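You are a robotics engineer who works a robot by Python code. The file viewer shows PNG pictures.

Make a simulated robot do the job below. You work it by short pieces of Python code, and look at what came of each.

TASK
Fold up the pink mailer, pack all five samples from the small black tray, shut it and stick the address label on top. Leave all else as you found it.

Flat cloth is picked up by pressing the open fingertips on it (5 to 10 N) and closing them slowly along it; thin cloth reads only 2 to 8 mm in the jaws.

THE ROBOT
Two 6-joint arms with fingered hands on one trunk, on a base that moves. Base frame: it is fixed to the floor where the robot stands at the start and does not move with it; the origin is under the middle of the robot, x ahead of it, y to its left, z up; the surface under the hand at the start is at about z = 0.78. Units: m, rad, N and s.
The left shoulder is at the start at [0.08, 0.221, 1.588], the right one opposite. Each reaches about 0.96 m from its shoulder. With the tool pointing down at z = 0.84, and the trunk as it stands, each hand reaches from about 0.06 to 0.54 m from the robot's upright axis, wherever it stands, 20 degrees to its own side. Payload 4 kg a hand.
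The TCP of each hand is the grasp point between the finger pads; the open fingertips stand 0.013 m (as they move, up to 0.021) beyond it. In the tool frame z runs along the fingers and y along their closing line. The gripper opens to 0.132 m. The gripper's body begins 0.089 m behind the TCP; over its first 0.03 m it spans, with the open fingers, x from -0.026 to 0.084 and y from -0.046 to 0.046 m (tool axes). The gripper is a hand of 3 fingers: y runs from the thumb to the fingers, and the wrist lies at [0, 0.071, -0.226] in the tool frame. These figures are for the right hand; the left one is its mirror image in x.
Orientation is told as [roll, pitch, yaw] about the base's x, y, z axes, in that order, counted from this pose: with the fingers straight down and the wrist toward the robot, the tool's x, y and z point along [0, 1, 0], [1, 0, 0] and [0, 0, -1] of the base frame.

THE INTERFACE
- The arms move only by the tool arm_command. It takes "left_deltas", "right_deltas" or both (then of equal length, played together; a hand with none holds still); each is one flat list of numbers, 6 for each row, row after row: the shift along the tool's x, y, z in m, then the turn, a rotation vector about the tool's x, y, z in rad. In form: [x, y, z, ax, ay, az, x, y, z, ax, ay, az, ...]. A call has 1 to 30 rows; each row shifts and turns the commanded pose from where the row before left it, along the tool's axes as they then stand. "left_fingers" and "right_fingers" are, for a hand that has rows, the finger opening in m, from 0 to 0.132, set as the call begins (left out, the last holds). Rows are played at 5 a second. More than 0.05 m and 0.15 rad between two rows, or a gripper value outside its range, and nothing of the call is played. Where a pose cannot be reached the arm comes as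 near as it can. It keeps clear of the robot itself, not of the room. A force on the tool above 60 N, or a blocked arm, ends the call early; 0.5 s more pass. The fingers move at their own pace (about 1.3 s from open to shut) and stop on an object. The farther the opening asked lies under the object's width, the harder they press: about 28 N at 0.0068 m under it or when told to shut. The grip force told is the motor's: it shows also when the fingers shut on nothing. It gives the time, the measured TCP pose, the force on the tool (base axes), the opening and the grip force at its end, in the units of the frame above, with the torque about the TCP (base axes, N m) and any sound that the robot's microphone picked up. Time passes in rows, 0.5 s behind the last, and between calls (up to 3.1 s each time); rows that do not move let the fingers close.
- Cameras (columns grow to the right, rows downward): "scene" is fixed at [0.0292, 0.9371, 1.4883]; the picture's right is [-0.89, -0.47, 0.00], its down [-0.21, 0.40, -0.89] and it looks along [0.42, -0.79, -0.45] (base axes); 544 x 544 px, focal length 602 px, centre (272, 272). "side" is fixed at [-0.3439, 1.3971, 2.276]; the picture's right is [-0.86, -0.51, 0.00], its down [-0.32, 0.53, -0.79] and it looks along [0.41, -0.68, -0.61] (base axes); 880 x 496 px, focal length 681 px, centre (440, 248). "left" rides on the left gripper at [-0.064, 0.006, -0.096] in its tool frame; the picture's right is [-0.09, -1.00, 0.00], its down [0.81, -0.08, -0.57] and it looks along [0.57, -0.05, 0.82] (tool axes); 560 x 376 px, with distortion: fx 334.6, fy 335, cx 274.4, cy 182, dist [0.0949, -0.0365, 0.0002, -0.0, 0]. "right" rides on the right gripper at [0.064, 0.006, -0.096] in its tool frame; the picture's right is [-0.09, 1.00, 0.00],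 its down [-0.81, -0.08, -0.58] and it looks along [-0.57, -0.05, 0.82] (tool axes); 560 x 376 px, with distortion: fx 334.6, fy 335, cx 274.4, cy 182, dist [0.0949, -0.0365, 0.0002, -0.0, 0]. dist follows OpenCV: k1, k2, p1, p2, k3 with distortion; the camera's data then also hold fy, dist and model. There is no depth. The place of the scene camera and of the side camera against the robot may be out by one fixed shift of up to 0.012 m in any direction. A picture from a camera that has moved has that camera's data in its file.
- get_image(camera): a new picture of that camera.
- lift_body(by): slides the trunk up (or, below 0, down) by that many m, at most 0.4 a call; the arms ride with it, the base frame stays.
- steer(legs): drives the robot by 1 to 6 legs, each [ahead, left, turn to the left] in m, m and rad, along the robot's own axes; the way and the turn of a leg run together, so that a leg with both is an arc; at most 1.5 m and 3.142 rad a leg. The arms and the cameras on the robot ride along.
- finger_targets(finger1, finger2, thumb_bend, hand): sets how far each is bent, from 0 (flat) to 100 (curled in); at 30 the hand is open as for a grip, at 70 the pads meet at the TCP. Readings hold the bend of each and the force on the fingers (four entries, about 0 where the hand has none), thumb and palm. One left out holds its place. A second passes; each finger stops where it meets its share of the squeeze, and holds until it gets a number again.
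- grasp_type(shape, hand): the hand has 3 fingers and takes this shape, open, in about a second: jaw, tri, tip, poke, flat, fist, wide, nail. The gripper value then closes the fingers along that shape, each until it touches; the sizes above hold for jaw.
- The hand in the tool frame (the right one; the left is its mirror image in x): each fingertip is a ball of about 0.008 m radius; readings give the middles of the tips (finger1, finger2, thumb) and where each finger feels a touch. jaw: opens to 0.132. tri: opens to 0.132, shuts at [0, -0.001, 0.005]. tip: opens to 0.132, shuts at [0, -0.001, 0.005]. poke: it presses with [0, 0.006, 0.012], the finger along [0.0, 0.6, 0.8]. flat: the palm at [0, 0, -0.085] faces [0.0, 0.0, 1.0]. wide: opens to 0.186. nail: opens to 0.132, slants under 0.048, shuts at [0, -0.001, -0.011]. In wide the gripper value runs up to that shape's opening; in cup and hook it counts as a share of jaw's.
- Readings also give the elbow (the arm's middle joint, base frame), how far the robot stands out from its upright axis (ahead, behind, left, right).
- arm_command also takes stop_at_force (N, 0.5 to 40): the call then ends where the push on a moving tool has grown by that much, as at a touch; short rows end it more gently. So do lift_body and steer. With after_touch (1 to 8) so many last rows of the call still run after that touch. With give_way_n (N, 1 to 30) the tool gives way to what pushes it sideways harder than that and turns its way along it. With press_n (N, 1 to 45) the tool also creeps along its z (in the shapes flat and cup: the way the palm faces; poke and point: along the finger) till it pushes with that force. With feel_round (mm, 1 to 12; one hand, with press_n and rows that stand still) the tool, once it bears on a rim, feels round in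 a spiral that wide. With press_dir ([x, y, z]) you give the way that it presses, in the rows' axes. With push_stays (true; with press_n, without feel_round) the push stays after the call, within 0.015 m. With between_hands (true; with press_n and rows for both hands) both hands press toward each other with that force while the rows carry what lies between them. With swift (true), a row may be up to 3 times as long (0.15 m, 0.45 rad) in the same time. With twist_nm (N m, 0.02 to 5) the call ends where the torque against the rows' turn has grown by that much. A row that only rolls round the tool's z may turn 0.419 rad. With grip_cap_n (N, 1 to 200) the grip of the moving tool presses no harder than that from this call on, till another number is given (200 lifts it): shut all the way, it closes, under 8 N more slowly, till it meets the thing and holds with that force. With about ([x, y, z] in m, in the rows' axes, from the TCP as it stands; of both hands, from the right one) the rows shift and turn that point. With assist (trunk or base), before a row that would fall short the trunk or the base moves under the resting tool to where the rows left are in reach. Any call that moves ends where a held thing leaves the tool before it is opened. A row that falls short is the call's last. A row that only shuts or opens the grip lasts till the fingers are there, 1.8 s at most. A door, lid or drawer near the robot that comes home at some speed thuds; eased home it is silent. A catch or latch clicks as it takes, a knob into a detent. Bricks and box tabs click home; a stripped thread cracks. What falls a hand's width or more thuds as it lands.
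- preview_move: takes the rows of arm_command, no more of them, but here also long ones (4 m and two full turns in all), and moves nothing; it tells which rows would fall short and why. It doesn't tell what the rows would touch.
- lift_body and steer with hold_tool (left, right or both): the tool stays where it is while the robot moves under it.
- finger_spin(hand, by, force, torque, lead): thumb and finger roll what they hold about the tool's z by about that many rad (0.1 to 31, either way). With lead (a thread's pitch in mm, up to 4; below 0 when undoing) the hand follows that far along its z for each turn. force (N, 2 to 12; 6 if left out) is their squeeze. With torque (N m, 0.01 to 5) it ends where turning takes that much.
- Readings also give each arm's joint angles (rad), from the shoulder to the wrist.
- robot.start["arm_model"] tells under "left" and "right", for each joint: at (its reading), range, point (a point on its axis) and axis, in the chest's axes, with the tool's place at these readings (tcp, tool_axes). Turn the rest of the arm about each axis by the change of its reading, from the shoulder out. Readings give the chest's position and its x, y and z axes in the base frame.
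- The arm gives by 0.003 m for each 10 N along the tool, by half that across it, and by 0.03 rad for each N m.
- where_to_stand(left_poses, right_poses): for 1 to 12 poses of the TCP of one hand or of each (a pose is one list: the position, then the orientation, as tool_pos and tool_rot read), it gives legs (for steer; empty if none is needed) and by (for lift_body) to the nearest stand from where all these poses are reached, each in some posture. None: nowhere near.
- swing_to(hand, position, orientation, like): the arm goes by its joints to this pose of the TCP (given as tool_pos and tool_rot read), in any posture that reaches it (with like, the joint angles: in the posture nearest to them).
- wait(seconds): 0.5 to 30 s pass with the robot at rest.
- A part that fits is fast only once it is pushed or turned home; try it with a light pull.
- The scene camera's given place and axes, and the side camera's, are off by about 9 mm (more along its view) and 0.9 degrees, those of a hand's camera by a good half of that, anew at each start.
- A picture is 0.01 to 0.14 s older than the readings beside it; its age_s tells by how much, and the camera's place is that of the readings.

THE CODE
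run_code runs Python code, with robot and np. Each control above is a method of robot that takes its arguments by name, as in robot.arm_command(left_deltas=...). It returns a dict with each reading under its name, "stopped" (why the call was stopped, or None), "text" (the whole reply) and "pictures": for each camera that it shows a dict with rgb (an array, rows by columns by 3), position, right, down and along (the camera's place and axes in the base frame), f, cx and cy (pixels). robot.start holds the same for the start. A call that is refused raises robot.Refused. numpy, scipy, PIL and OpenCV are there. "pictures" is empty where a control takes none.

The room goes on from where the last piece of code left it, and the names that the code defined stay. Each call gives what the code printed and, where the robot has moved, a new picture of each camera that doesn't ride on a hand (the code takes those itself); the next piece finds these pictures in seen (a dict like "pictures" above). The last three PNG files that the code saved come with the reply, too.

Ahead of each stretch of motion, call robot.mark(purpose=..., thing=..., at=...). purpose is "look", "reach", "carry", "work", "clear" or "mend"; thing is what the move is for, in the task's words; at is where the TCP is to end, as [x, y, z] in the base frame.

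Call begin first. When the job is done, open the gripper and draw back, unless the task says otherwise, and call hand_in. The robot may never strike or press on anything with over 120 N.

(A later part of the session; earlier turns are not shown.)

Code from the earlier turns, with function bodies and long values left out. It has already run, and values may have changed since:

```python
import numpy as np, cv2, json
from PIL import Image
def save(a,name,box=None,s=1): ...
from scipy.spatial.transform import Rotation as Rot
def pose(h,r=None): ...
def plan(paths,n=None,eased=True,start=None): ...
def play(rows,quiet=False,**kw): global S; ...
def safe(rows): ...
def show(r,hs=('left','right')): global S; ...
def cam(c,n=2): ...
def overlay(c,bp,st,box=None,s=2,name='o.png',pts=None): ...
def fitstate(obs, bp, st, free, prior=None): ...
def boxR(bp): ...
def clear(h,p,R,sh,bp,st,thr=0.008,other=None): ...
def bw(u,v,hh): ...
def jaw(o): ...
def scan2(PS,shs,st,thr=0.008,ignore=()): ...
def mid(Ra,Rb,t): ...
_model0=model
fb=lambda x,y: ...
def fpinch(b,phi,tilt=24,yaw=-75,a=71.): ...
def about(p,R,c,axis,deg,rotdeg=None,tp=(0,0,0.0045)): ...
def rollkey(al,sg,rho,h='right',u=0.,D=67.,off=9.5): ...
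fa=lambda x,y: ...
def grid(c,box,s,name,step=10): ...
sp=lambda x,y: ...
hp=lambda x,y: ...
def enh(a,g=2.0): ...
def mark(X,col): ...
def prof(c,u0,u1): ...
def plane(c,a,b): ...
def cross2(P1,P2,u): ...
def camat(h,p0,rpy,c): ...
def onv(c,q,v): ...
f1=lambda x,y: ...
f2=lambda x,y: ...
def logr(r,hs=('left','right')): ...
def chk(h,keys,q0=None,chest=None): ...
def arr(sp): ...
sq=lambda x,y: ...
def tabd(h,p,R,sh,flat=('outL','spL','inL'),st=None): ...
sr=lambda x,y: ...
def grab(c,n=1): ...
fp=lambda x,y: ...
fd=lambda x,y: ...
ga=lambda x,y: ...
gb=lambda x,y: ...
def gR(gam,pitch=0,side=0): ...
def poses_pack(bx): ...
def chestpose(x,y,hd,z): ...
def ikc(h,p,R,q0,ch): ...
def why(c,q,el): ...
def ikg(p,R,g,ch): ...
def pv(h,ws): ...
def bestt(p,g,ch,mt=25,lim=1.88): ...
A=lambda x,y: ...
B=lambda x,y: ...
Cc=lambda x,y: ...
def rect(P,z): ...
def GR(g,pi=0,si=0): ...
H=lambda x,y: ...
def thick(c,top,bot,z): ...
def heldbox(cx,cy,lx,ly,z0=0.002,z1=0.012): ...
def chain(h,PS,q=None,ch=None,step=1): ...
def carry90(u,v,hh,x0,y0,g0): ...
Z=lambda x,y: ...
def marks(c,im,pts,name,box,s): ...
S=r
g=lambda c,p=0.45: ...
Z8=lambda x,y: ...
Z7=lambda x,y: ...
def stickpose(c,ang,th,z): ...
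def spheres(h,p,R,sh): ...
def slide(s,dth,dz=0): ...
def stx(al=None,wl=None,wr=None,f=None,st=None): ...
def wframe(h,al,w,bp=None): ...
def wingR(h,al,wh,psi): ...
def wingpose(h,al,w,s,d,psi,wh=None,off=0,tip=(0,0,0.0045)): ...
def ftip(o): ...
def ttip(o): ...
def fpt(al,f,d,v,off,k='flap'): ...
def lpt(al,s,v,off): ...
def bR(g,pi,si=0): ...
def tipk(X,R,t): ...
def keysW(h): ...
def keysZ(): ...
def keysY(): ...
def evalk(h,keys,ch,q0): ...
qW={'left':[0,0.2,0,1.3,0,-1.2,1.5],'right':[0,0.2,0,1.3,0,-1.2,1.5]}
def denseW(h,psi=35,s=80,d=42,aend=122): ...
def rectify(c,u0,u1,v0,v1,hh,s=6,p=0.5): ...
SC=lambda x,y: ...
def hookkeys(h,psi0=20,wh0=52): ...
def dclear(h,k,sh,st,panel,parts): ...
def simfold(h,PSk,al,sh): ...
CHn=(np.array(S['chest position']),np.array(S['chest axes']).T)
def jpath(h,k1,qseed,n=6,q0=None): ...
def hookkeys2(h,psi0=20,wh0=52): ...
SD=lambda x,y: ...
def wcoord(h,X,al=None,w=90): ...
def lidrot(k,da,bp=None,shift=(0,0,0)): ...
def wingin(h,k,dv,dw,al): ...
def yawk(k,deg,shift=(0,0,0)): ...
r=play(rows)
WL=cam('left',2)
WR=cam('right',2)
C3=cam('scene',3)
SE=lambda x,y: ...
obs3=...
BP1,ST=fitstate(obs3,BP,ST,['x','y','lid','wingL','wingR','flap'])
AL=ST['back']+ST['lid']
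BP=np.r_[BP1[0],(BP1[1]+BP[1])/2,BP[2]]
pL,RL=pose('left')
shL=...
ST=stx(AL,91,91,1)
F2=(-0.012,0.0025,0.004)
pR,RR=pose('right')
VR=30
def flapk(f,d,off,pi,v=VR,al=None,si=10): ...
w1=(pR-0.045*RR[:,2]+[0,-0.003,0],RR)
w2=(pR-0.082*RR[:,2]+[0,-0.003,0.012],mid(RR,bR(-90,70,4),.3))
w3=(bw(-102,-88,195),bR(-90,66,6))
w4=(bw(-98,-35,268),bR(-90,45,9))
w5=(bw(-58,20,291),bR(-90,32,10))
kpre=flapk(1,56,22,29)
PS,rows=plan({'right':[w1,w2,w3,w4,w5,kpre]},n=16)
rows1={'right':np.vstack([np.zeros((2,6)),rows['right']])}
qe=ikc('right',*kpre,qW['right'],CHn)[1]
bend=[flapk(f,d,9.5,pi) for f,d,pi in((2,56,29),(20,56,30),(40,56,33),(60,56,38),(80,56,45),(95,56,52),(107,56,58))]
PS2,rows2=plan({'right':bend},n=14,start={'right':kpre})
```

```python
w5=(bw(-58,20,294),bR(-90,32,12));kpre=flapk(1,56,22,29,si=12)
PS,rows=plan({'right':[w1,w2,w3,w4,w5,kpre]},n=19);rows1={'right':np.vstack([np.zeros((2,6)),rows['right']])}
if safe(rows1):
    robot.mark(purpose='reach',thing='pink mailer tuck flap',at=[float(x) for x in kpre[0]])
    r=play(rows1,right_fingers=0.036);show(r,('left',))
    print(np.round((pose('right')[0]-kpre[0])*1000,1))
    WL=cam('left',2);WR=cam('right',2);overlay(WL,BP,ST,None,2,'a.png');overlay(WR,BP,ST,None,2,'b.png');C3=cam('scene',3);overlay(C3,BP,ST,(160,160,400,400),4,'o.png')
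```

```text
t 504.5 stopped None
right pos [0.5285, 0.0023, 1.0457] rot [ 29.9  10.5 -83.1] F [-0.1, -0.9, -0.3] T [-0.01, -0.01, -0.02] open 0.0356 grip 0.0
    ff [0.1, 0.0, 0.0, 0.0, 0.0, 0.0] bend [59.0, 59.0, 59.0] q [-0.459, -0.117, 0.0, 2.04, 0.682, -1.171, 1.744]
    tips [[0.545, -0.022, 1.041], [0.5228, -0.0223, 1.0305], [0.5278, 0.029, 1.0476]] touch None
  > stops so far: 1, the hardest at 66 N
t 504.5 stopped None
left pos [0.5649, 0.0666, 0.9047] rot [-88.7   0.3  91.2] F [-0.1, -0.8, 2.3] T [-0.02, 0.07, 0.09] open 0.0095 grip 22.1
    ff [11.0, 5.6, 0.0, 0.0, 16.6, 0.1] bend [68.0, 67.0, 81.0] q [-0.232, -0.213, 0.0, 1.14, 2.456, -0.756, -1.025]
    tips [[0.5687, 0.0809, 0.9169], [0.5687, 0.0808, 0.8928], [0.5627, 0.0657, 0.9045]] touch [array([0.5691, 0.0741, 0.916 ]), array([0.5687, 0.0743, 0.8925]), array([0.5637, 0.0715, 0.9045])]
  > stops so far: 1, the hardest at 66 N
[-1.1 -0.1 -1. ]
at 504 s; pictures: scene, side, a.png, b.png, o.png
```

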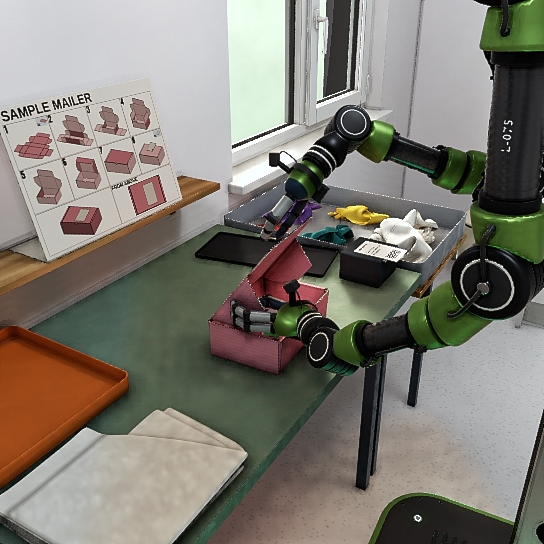

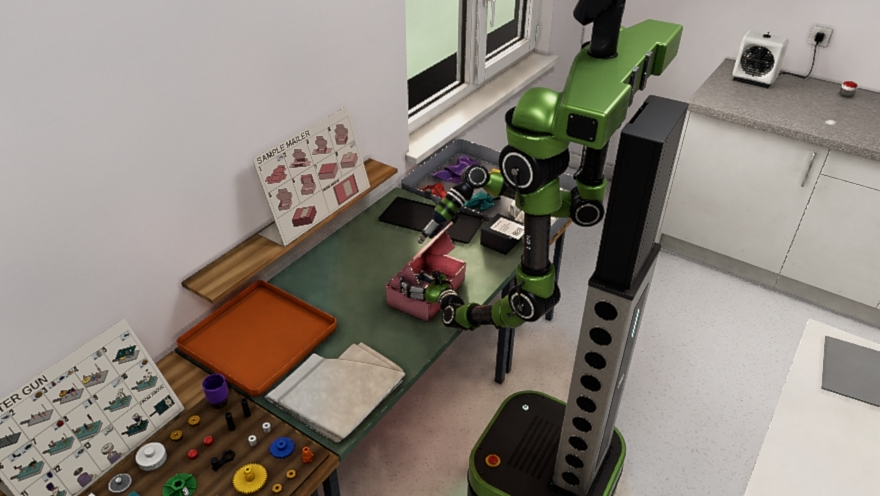

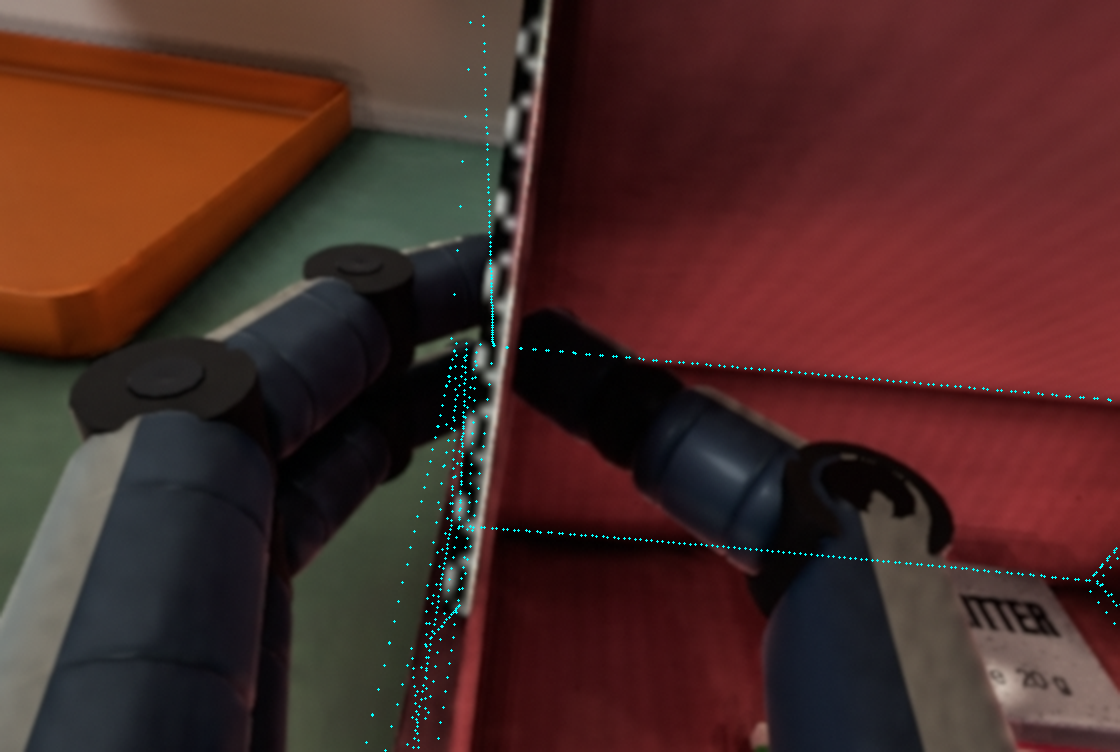

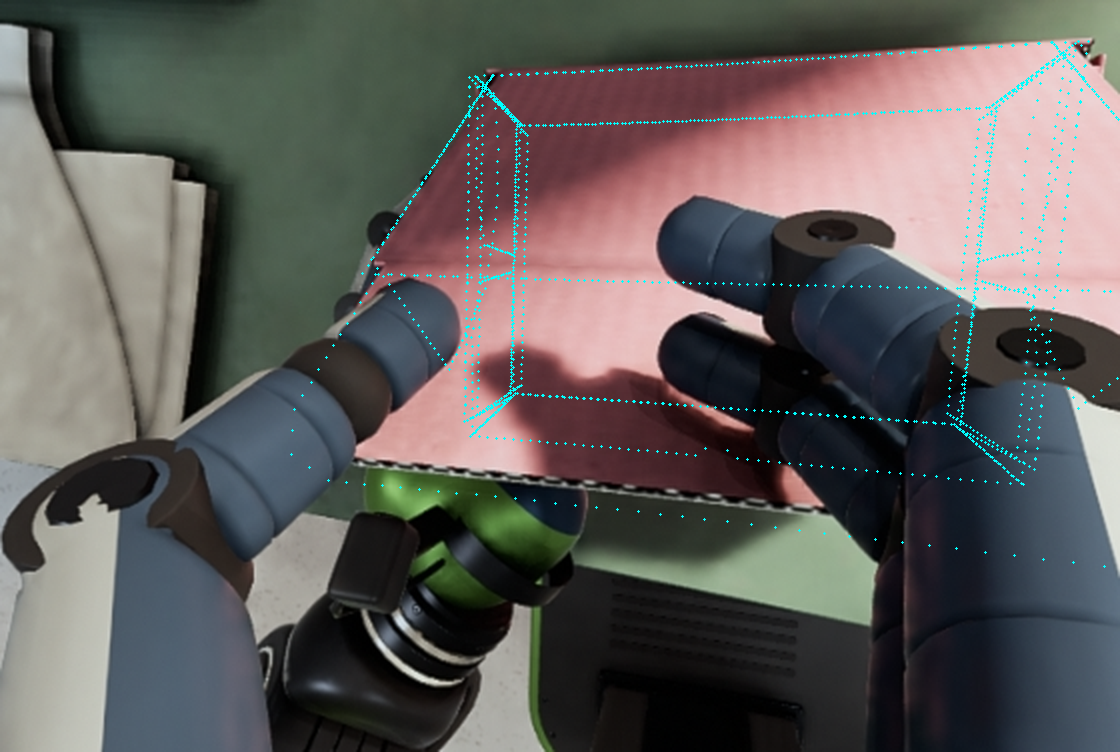

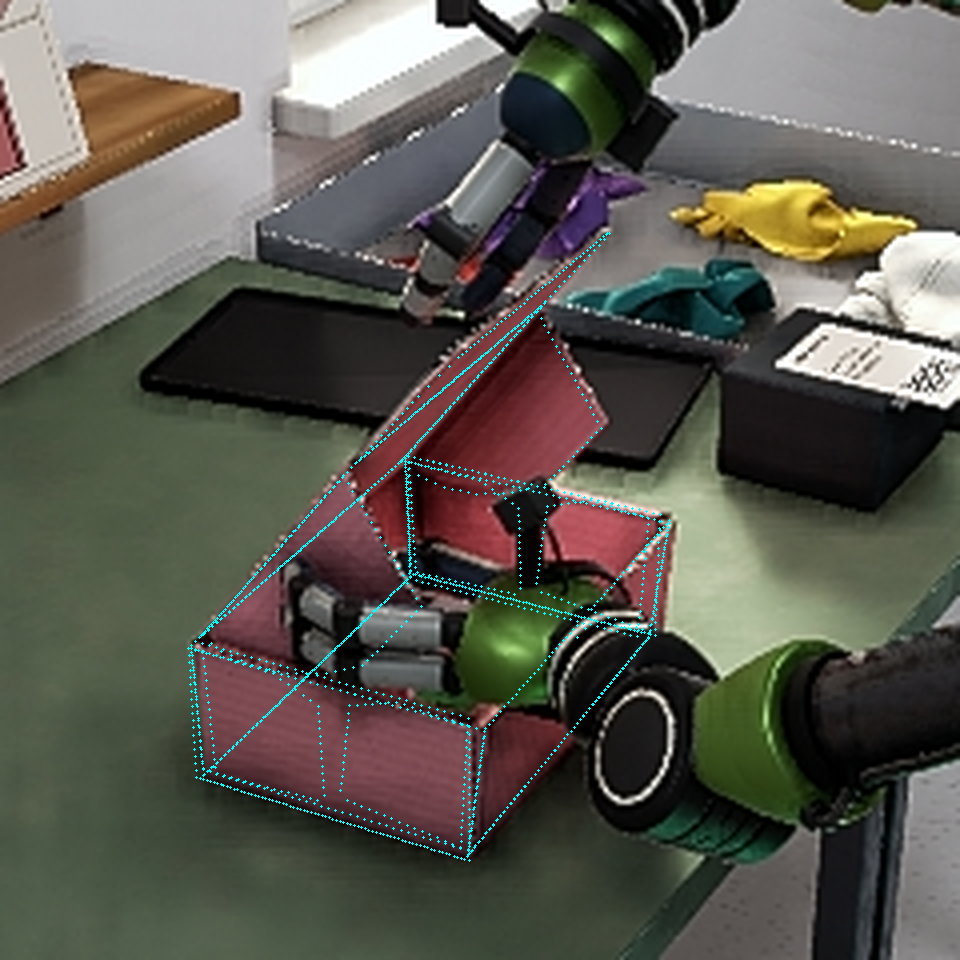

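```python
BP[1]=-0.0345;AL=126.5;ST=stx(AL,90,88,1)
def mkbend(L): return [flapk(f,d,9.5,pi,si=si,v=32) for f,d,pi,si in L]
bend=mkbend(((2,56,29,12),(20,56,30,12),(40,56,33,13),(60,56,38,14),(80,56,45,15),(95,56,52,16),(107,56,57,16)))
PS,rows=plan({'right':bend},n=16);o=chain('right',PS);ok=safe(rows)
w=scan2(PS,{'right':jaw(0.0),'left':shL},ST,thr=0.015,ignore=('flap',))
if ok:
    robot.mark(purpose='work',thing='pink mailer tuck flap',at=[float(x) for x in bend[-1][0]])
    r=play(rows,right_fingers=0.0,grip_cap_n=22);show(r,('left',));print(r['right_fingertips'],r.get('right_touch'))
    ST=stx(AL,90,88,105)
    WL=cam('left',2);WR=cam('right',2);overlay(WL,BP,ST,None,2,'a.png');overlay(WR,BP,ST,None,2,'b.png');C3=cam('scene',3);overlay(C3,BP,ST,(160,160,400,400),4,'o.png')
```

```text
ik worst row 12 0 q4 1.84 q6 -0.62 q7 1.01 el -4 -266 | maxstep 0.11 | end 0 q4 1.75 q6 -0.53 q7 0.70 el -1 -265
  near: {('r', 'th', 'other'): (24.7, 16)}
t 508.2 stopped None
right pos [0.5022, -0.0011, 0.96] rot [ 57.9   8.7 -75.8] F [-2.3, -3.1, 13.4] T [-0.01, 0.1, 0.03] open 0.0 grip 22.0
    ff [0.1, 0.0, 0.0, 0.0, 0.1, 0.0] bend [73.0, 74.0, 72.0] q [-0.557, -0.354, 0.0, 1.778, 1.199, -0.518, 0.749]
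    tips [[0.5122, -0.0007, 0.9671], [0.4961, -0.001, 0.949], [0.5034, 0.0012, 0.9592]] touch None
  > stops so far: 1, the hardest at 66 N
t 508.2 stopped None
left pos [0.5661, 0.0688, 0.9039] rot [-89.3   0.2  91.2] F [3.3, 3.4, -9.4] T [-0.03, -0.33, 0.03] open 0.0085 grip 22.3
    ff [10.0, 9.7, 0.0, 0.1, 14.1, 0.1] bend [68.0, 65.0, 82.0] q [-0.227, -0.202, 0.0, 1.117, 2.463, -0.773, -1.042]
    tips [[0.5693, 0.0809, 0.9157], [0.5712, 0.0836, 0.8913], [0.5622, 0.0694, 0.904]] touch [array([0.5694, 0.076 , 0.9151]), array([0.5693, 0.0811, 0.8912]), array([0.5645, 0.0759, 0.905 ])]
  > stops so far: 1, the hardest at 66 N
[[0.0114, 0.001, 0.0044], [-0.0125, 0.0001, 0.0009], [0.0, -0.0018, 0.0021]] None
at 508 s; pictures: scene, side, a.png, b.png, o.png
```

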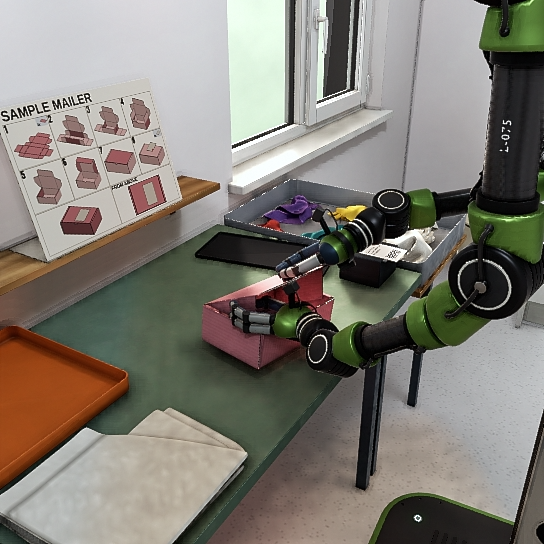

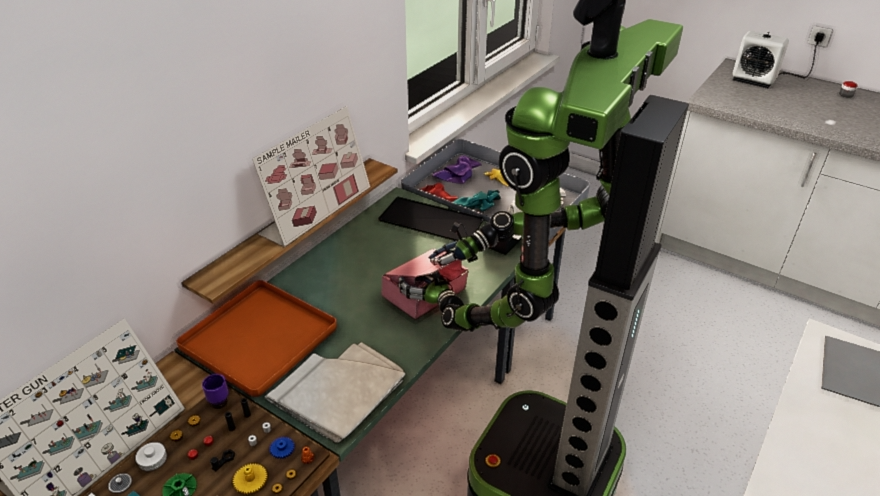

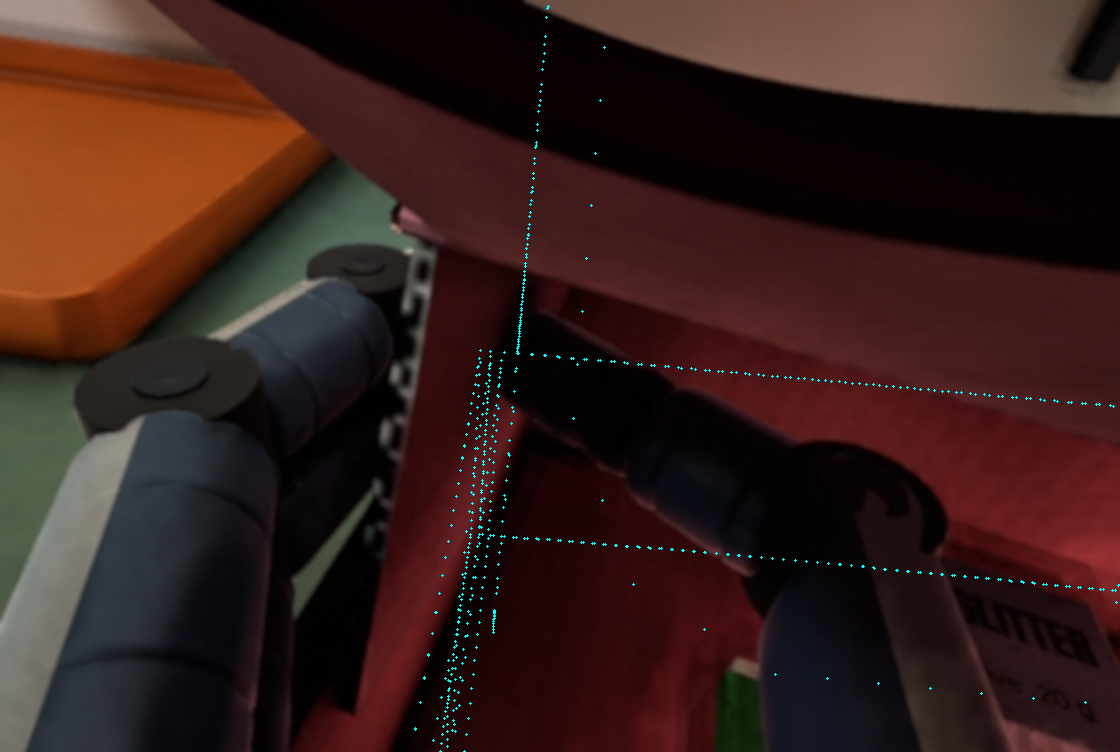

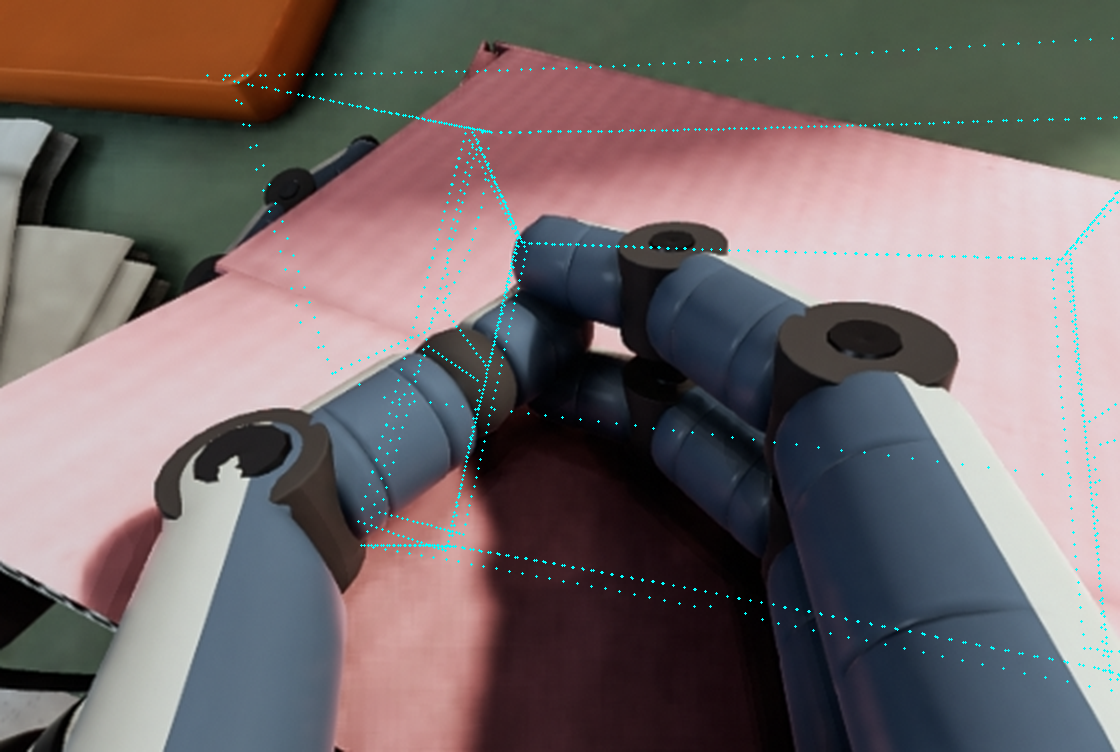

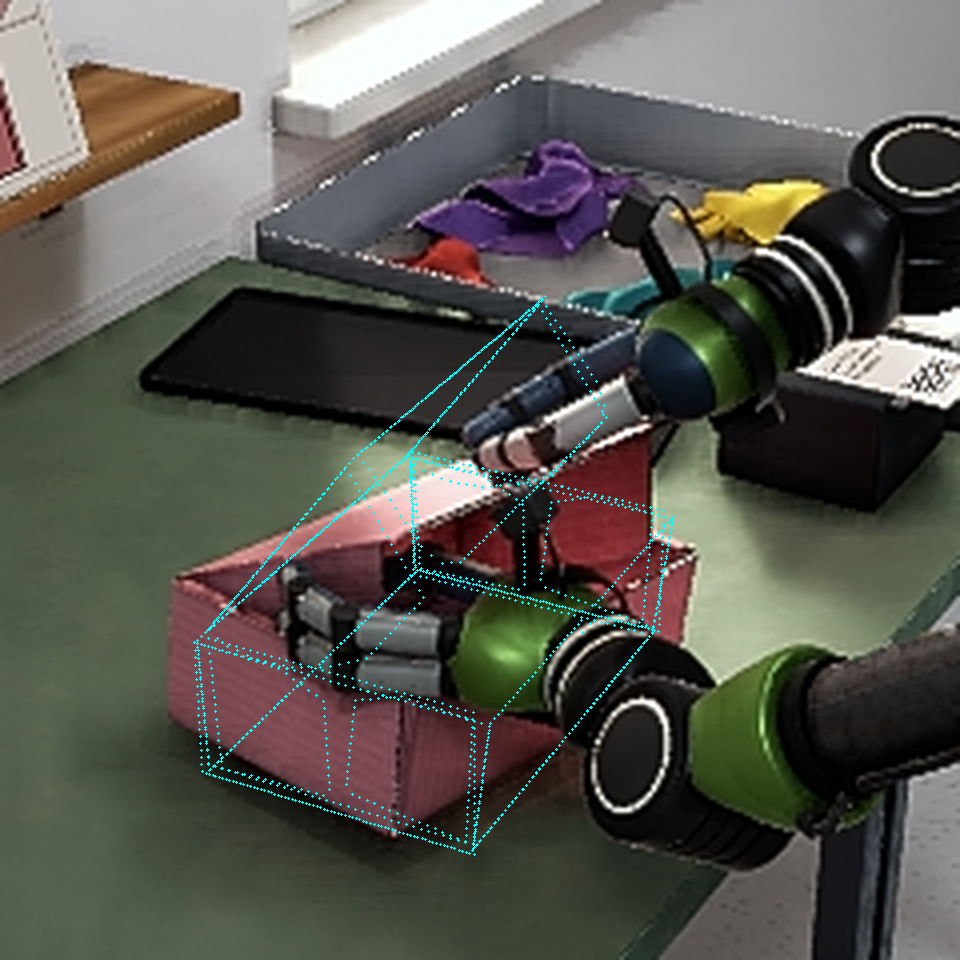

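```python
import inspect
C3=cam('scene',3);C4=cam('side',3);WL=cam('left',2);WR=cam('right',2)
save(C3['rgb'],'a.png',(140,140,400,400),4)
save(C4['rgb'],'b.png',(330,130,570,330),4)
Image.fromarray(np.vstack([np.array(Image.fromarray(enh(WL['rgb'],1.4)).resize((1120,752),Image.LANCZOS)),np.array(Image.fromarray(enh(WR['rgb'],1.4)).resize((1120,752),Image.LANCZOS))])).save('c.png')
show(S)
```

```text
t 508.2 stopped None
left pos [0.5661, 0.0688, 0.9039] rot [-89.3   0.2  91.2] F [3.3, 3.4, -9.4] T [-0.03, -0.33, 0.03] open 0.0085 grip 22.3
    ff [10.0, 9.7, 0.0, 0.1, 14.1, 0.1] bend [68.0, 65.0, 82.0] q [-0.227, -0.202, 0.0, 1.117, 2.463, -0.773, -1.042]
    tips [[0.5693, 0.0809, 0.9157], [0.5712, 0.0836, 0.8913], [0.5622, 0.0694, 0.904]] touch [array([0.5694, 0.076 , 0.9151]), array([0.5693, 0.0811, 0.8912]), array([0.5645, 0.0759, 0.905 ])]
right pos [0.5022, -0.0011, 0.96] rot [ 57.9   8.7 -75.8] F [-2.3, -3.1, 13.4] T [-0.01, 0.1, 0.03] open 0.0 grip 22.0
    ff [0.1, 0.0, 0.0, 0.0, 0.1, 0.0] bend [73.0, 74.0, 72.0] q [-0.557, -0.354, 0.0, 1.778, 1.199, -0.518, 0.749]
    tips [[0.5122, -0.0007, 0.9671], [0.4961, -0.001, 0.949], [0.5034, 0.0012, 0.9592]] touch None
  > stops so far: 1, the hardest at 66 N
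at 508 s; pictures: a.png, b.png, c.png
```

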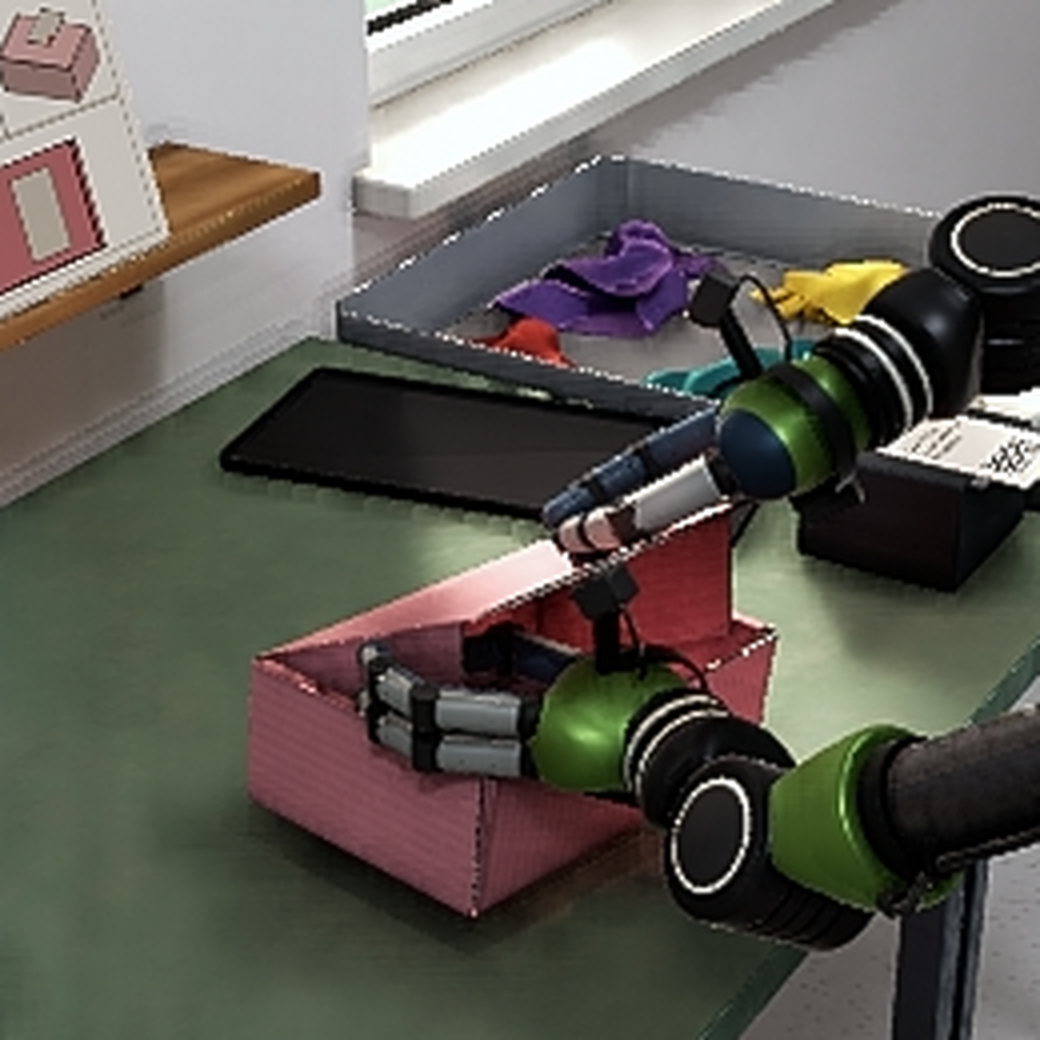

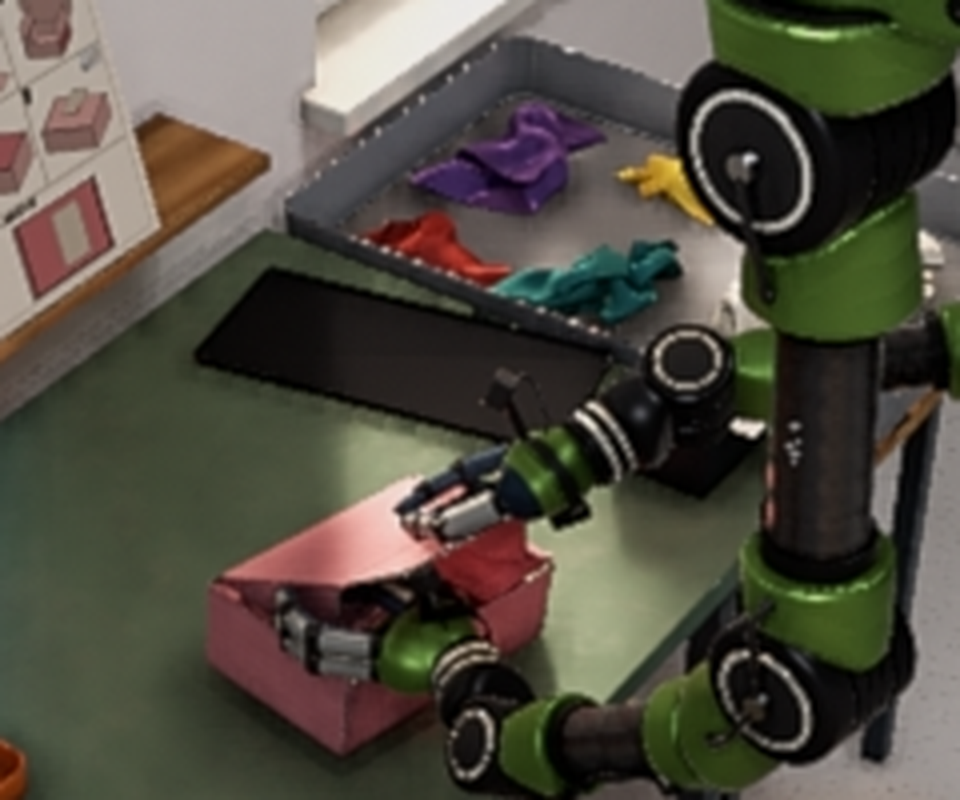

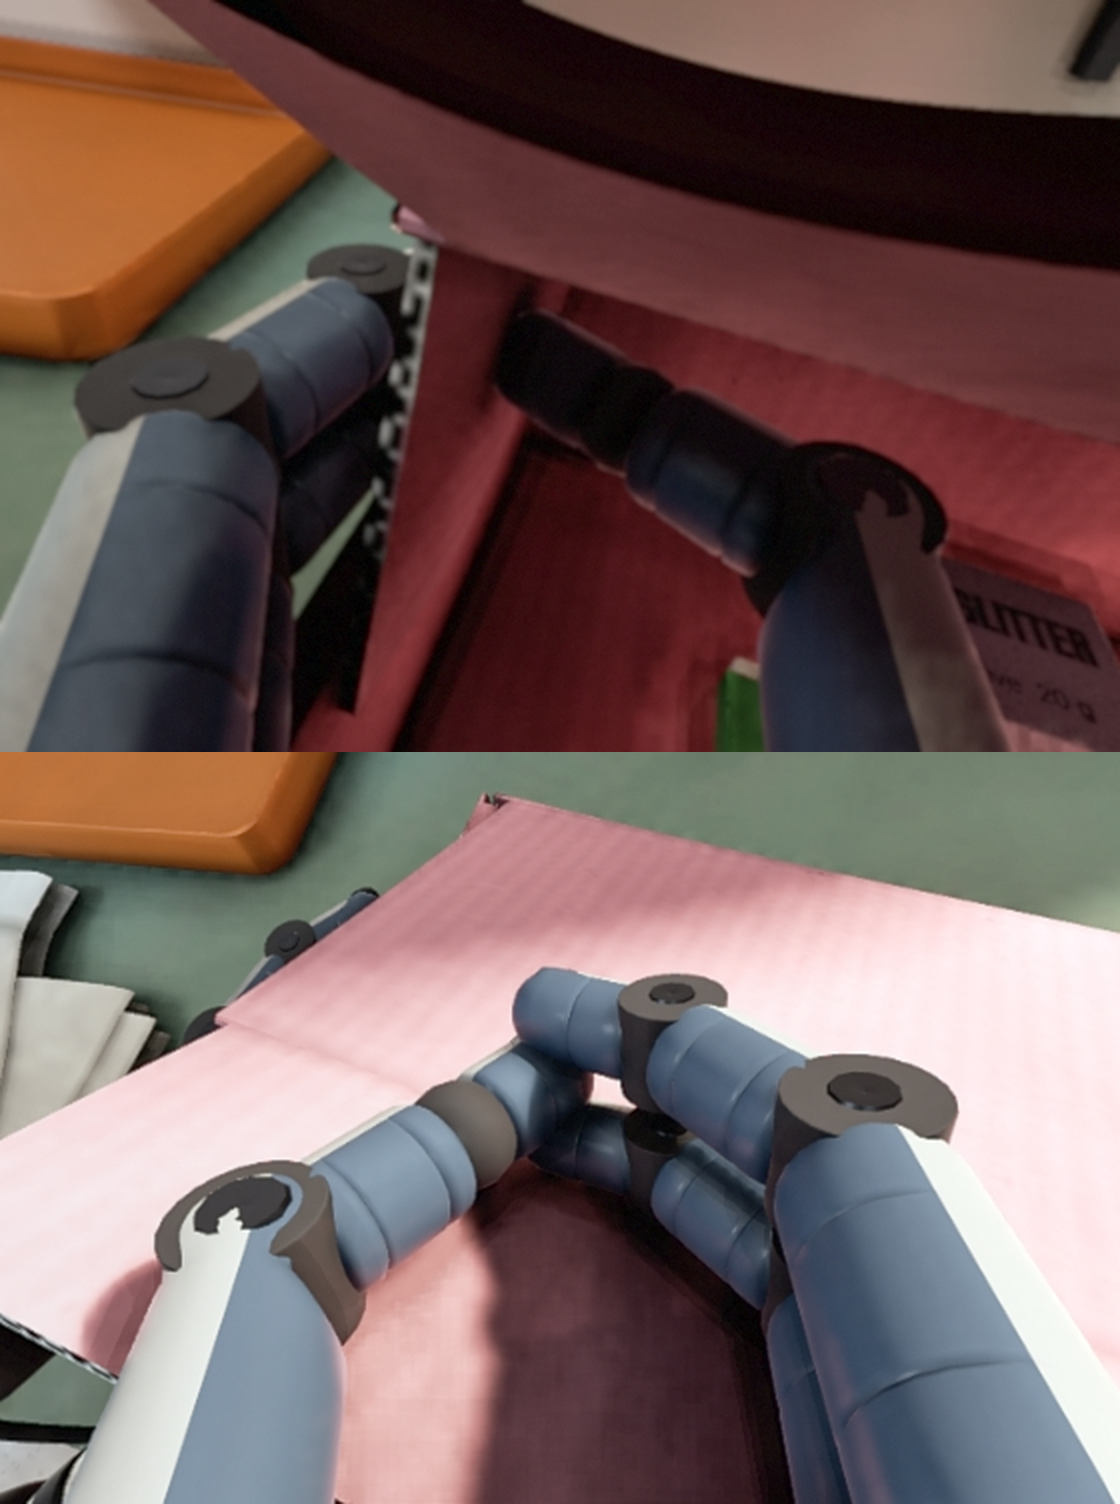

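```python
def model(bp,st):
    polys,pt=_model0(bp,st);t=st.get('tip',0.);ro=st.get('roll',0.);dz=st.get('dz',0.)
    if not(t or ro or dz): return polys,pt
    c=np.r_[bp[:2],0.78];B=boxR(bp);Rt=Rot.from_rotvec(B[:,1]*np.radians(t)).as_matrix()@Rot.from_rotvec(B[:,0]*np.radians(ro)).as_matrix();o=np.array([0,0,dz/1000])
    return {k:(v-c)@Rt.T+c+o for k,v in polys.items()},(lambda *a:Rt@(pt(*a)-c)+c+o)
SF=lambda x,y:(140+x/4-0.5,140+y/4-0.5)
obs=[(C3,('outL',79.5,198),SF(253,660)),(C3,('outL',79.5,119),SF(248,792)),(C3,('outL',-79.5,198),SF(480,785)),(C3,('outL',-79.5,119),SF(474,915)),(C3,('outR',-79.5,-198),SF(775,630)),
(WR,('lid',156,108),H(497,797-752)),(WR,('lid',306.5,108),H(218,1012-752))]
st0=stx(155,f=0);st0['roll']=0.;st0['dz']=0.
bp1,st1=fitstate(obs,np.array([0.55,-0.0345,-0.3]),st0,['x','y','yaw','roll','tip','dz','lid'])
print(st1['lid']+st1['back'])
overlay(C3,bp1,st1,(140,140,400,400),4,'a.png');overlay(WR,bp1,st1,None,2,'b.png');overlay(WL,bp1,st1,None,2,'c.png')
polys,pt=model(bp1,st1);print(np.round(polys['floor'],4));print(np.round(polys['lid'],4),np.round(polys['flap'],4))
print(clear('right',*pose('right'),jaw(0),bp1,st1));print(clear('left',*pose('left'),jaw(0.008),bp1,st1))
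```

```text
bp [ 0.5543 -0.0164] -11.08 {'back': np.float64(87.9), 'lid': np.float64(63.2), 'wingL': 90, 'ebL': 90, 'flap': 0, 'ebR': 90.0, 'front': np.float64(83.1), 'efL': 90, 'efR': 90.0, 'outR': 90, 'spR': 90, 'inR': 90, 'tip': np.float64(-2.3), 'outL': 90, 'spL': 90, 'inL': 90, 'wingR': 88, 'roll': np.float64(6.1), 'dz': np.float64(11.7)} res [-1.1, 0.6, -1.6, 1.2, 2.3, -1.6, 0.3, 1.2, -2.8, 0.4, 2.5, -0.3, -1.2, 0.5]
151.07388122611022
[[ 0.6519  0.0849  0.8084]
 [ 0.6074 -0.1475  0.7833]
 [ 0.4564 -0.1179  0.7771]
 [ 0.5009  0.1145  0.8022]]
[[ 0.648   0.0661  0.8858]
 [ 0.5146  0.0844  0.9528]
 [ 0.4742 -0.1266  0.93  ]
 [ 0.6077 -0.1449  0.863 ]] [[ 0.5136  0.0795  0.9523]
 [ 0.4662  0.086   0.9761]
 [ 0.4535  0.0817  0.9813]
 [ 0.4459  0.0707  0.9827]
 [ 0.4142 -0.0953  0.9648]
 [ 0.4172 -0.1077  0.9608]
 [ 0.4276 -0.1152  0.9544]
 [ 0.4751 -0.1217  0.9306]]
[('f2', 'lid', -0.2), ('f2tip', 'lid', -4.4), ('thtip', 'lid', 7.8), ('f2', 'flap', -2.3), ('th', 'flap', 7.0), ('f2tip', 'flap', -4.6), ('thtip', 'flap', 7.6)]
[('f1', 'lid', 5.5), ('f1tip', 'lid', -0.7), ('cam', 'flap', -18.2), ('f2', 'front', 2.5), ('f2', 'wingL', -6.9), ('thtip', 'wingL', 4.3), ('f1', 'wingL', -4.3), ('f2tip', 'wingL', -4.2), ('f1tip', 'wingL', -6.9), ('f2', 'efL', -1.2), ('f2', 'outL', -1.5), ('f2tip', 'spL', 4.5), ('f2', 'spL', -1.5), ('f2tip', 'inL', 4.5), ('f2', 'inL', -0.8)]
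at 508 s; pictures: a.png, b.png, c.png
```

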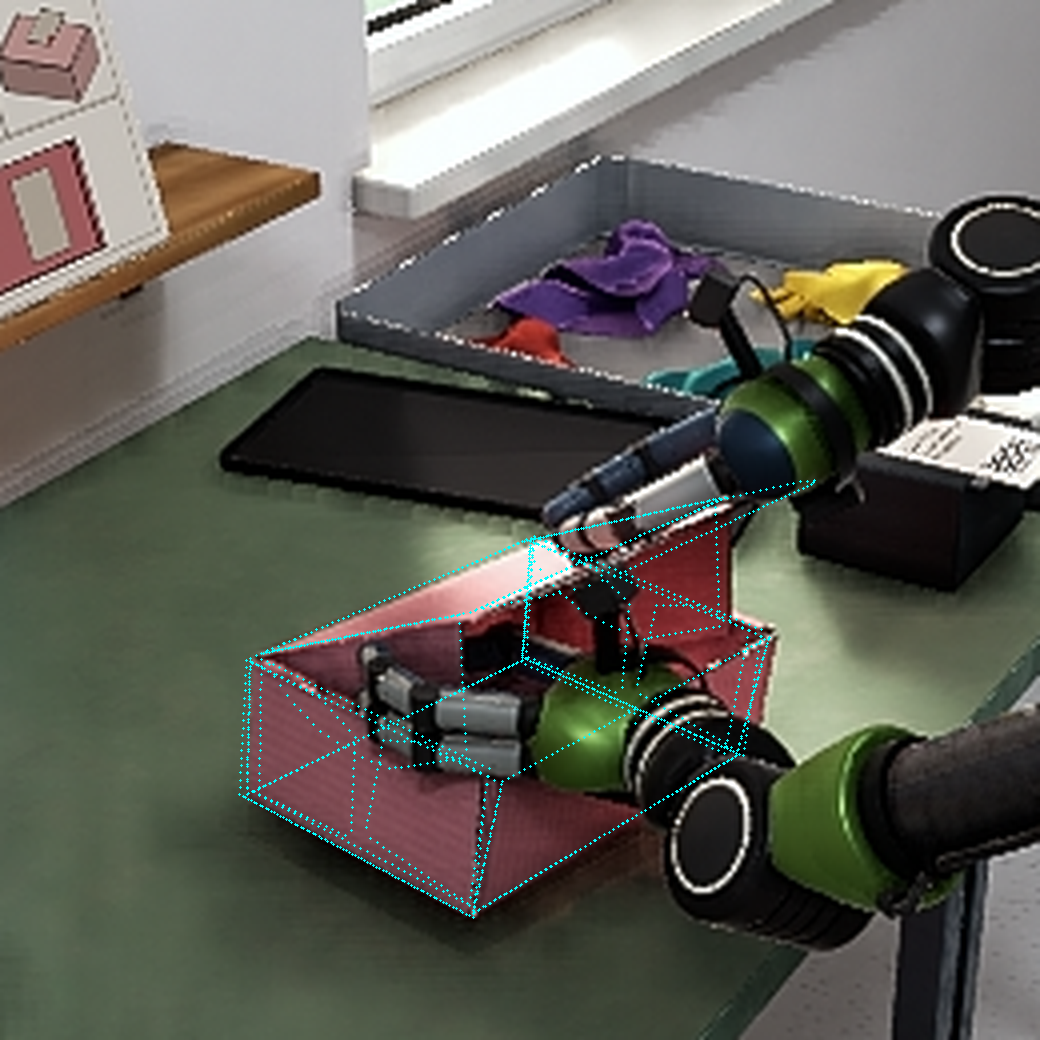

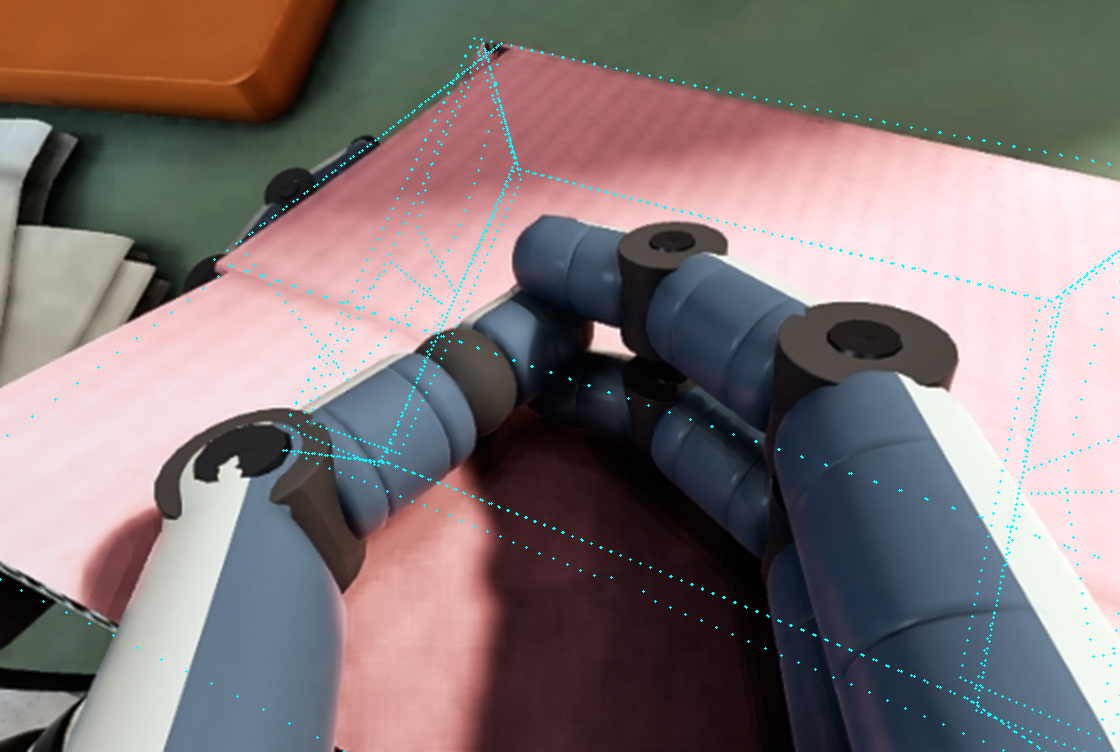

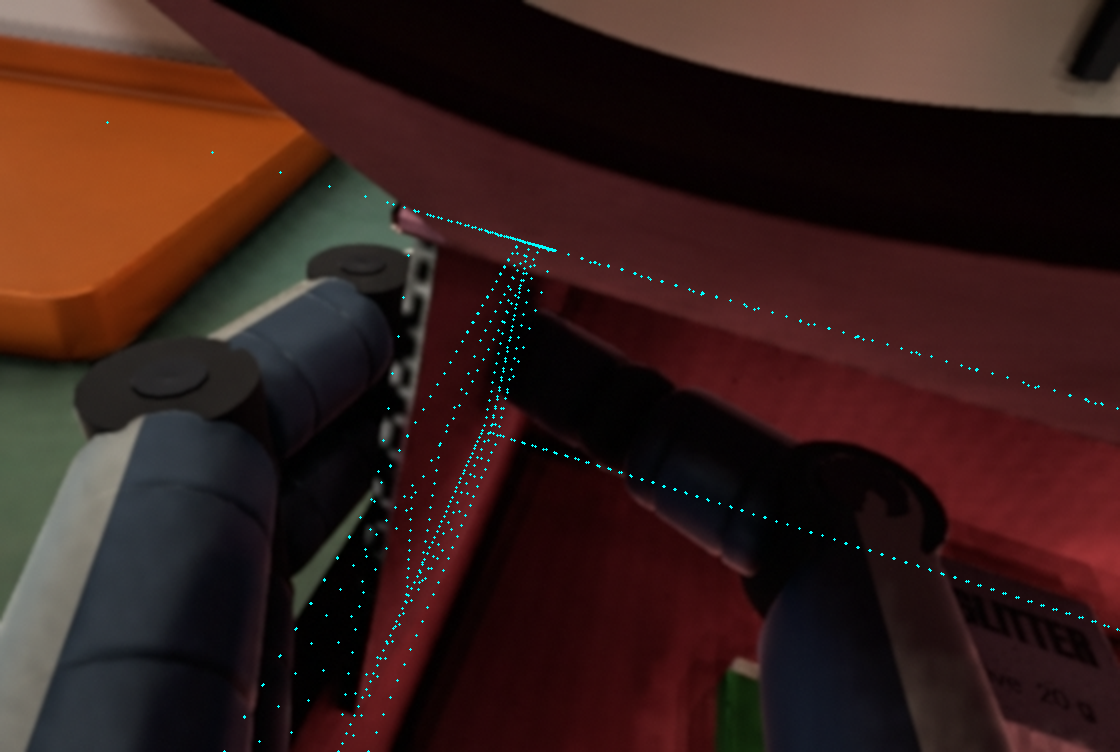

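```python
print(F2,shL, S['trunk travel left (down, up)'],S['stands out'],S['chest position'])
for f in range(20,111,10):
    print(f,[c for c in clear('left',*pose('left'),jaw(0.008),BP,stx(127,f=f),0.01) if c[1]=='flap'])
```

```text
(-0.012, 0.0025, 0.004) {'th': [(0.0, -0.002), (-0.013, -0.017), (-0.034, -0.044), (-0.037, -0.092)], 'f': [(0.014, 0.0045), (0.027, -0.014), (0.038, -0.044), (0.03, -0.092)]} [-0.772, 0.068] [0.528, 0.29, 0.307, 0.341] [0.0559, -0.039, 1.52]
20 []
30 []
40 [('cam', 'flap', 7.5)]
50 [('cam', 'flap', -0.7)]
60 [('cam', 'flap', -2.2)]
70 [('cam', 'flap', 4.4)]
80 []
90 []
100 []
110 [('th', 'flap', 3.0)]
at 508 s; pictures: none, as the robot has not moved
```

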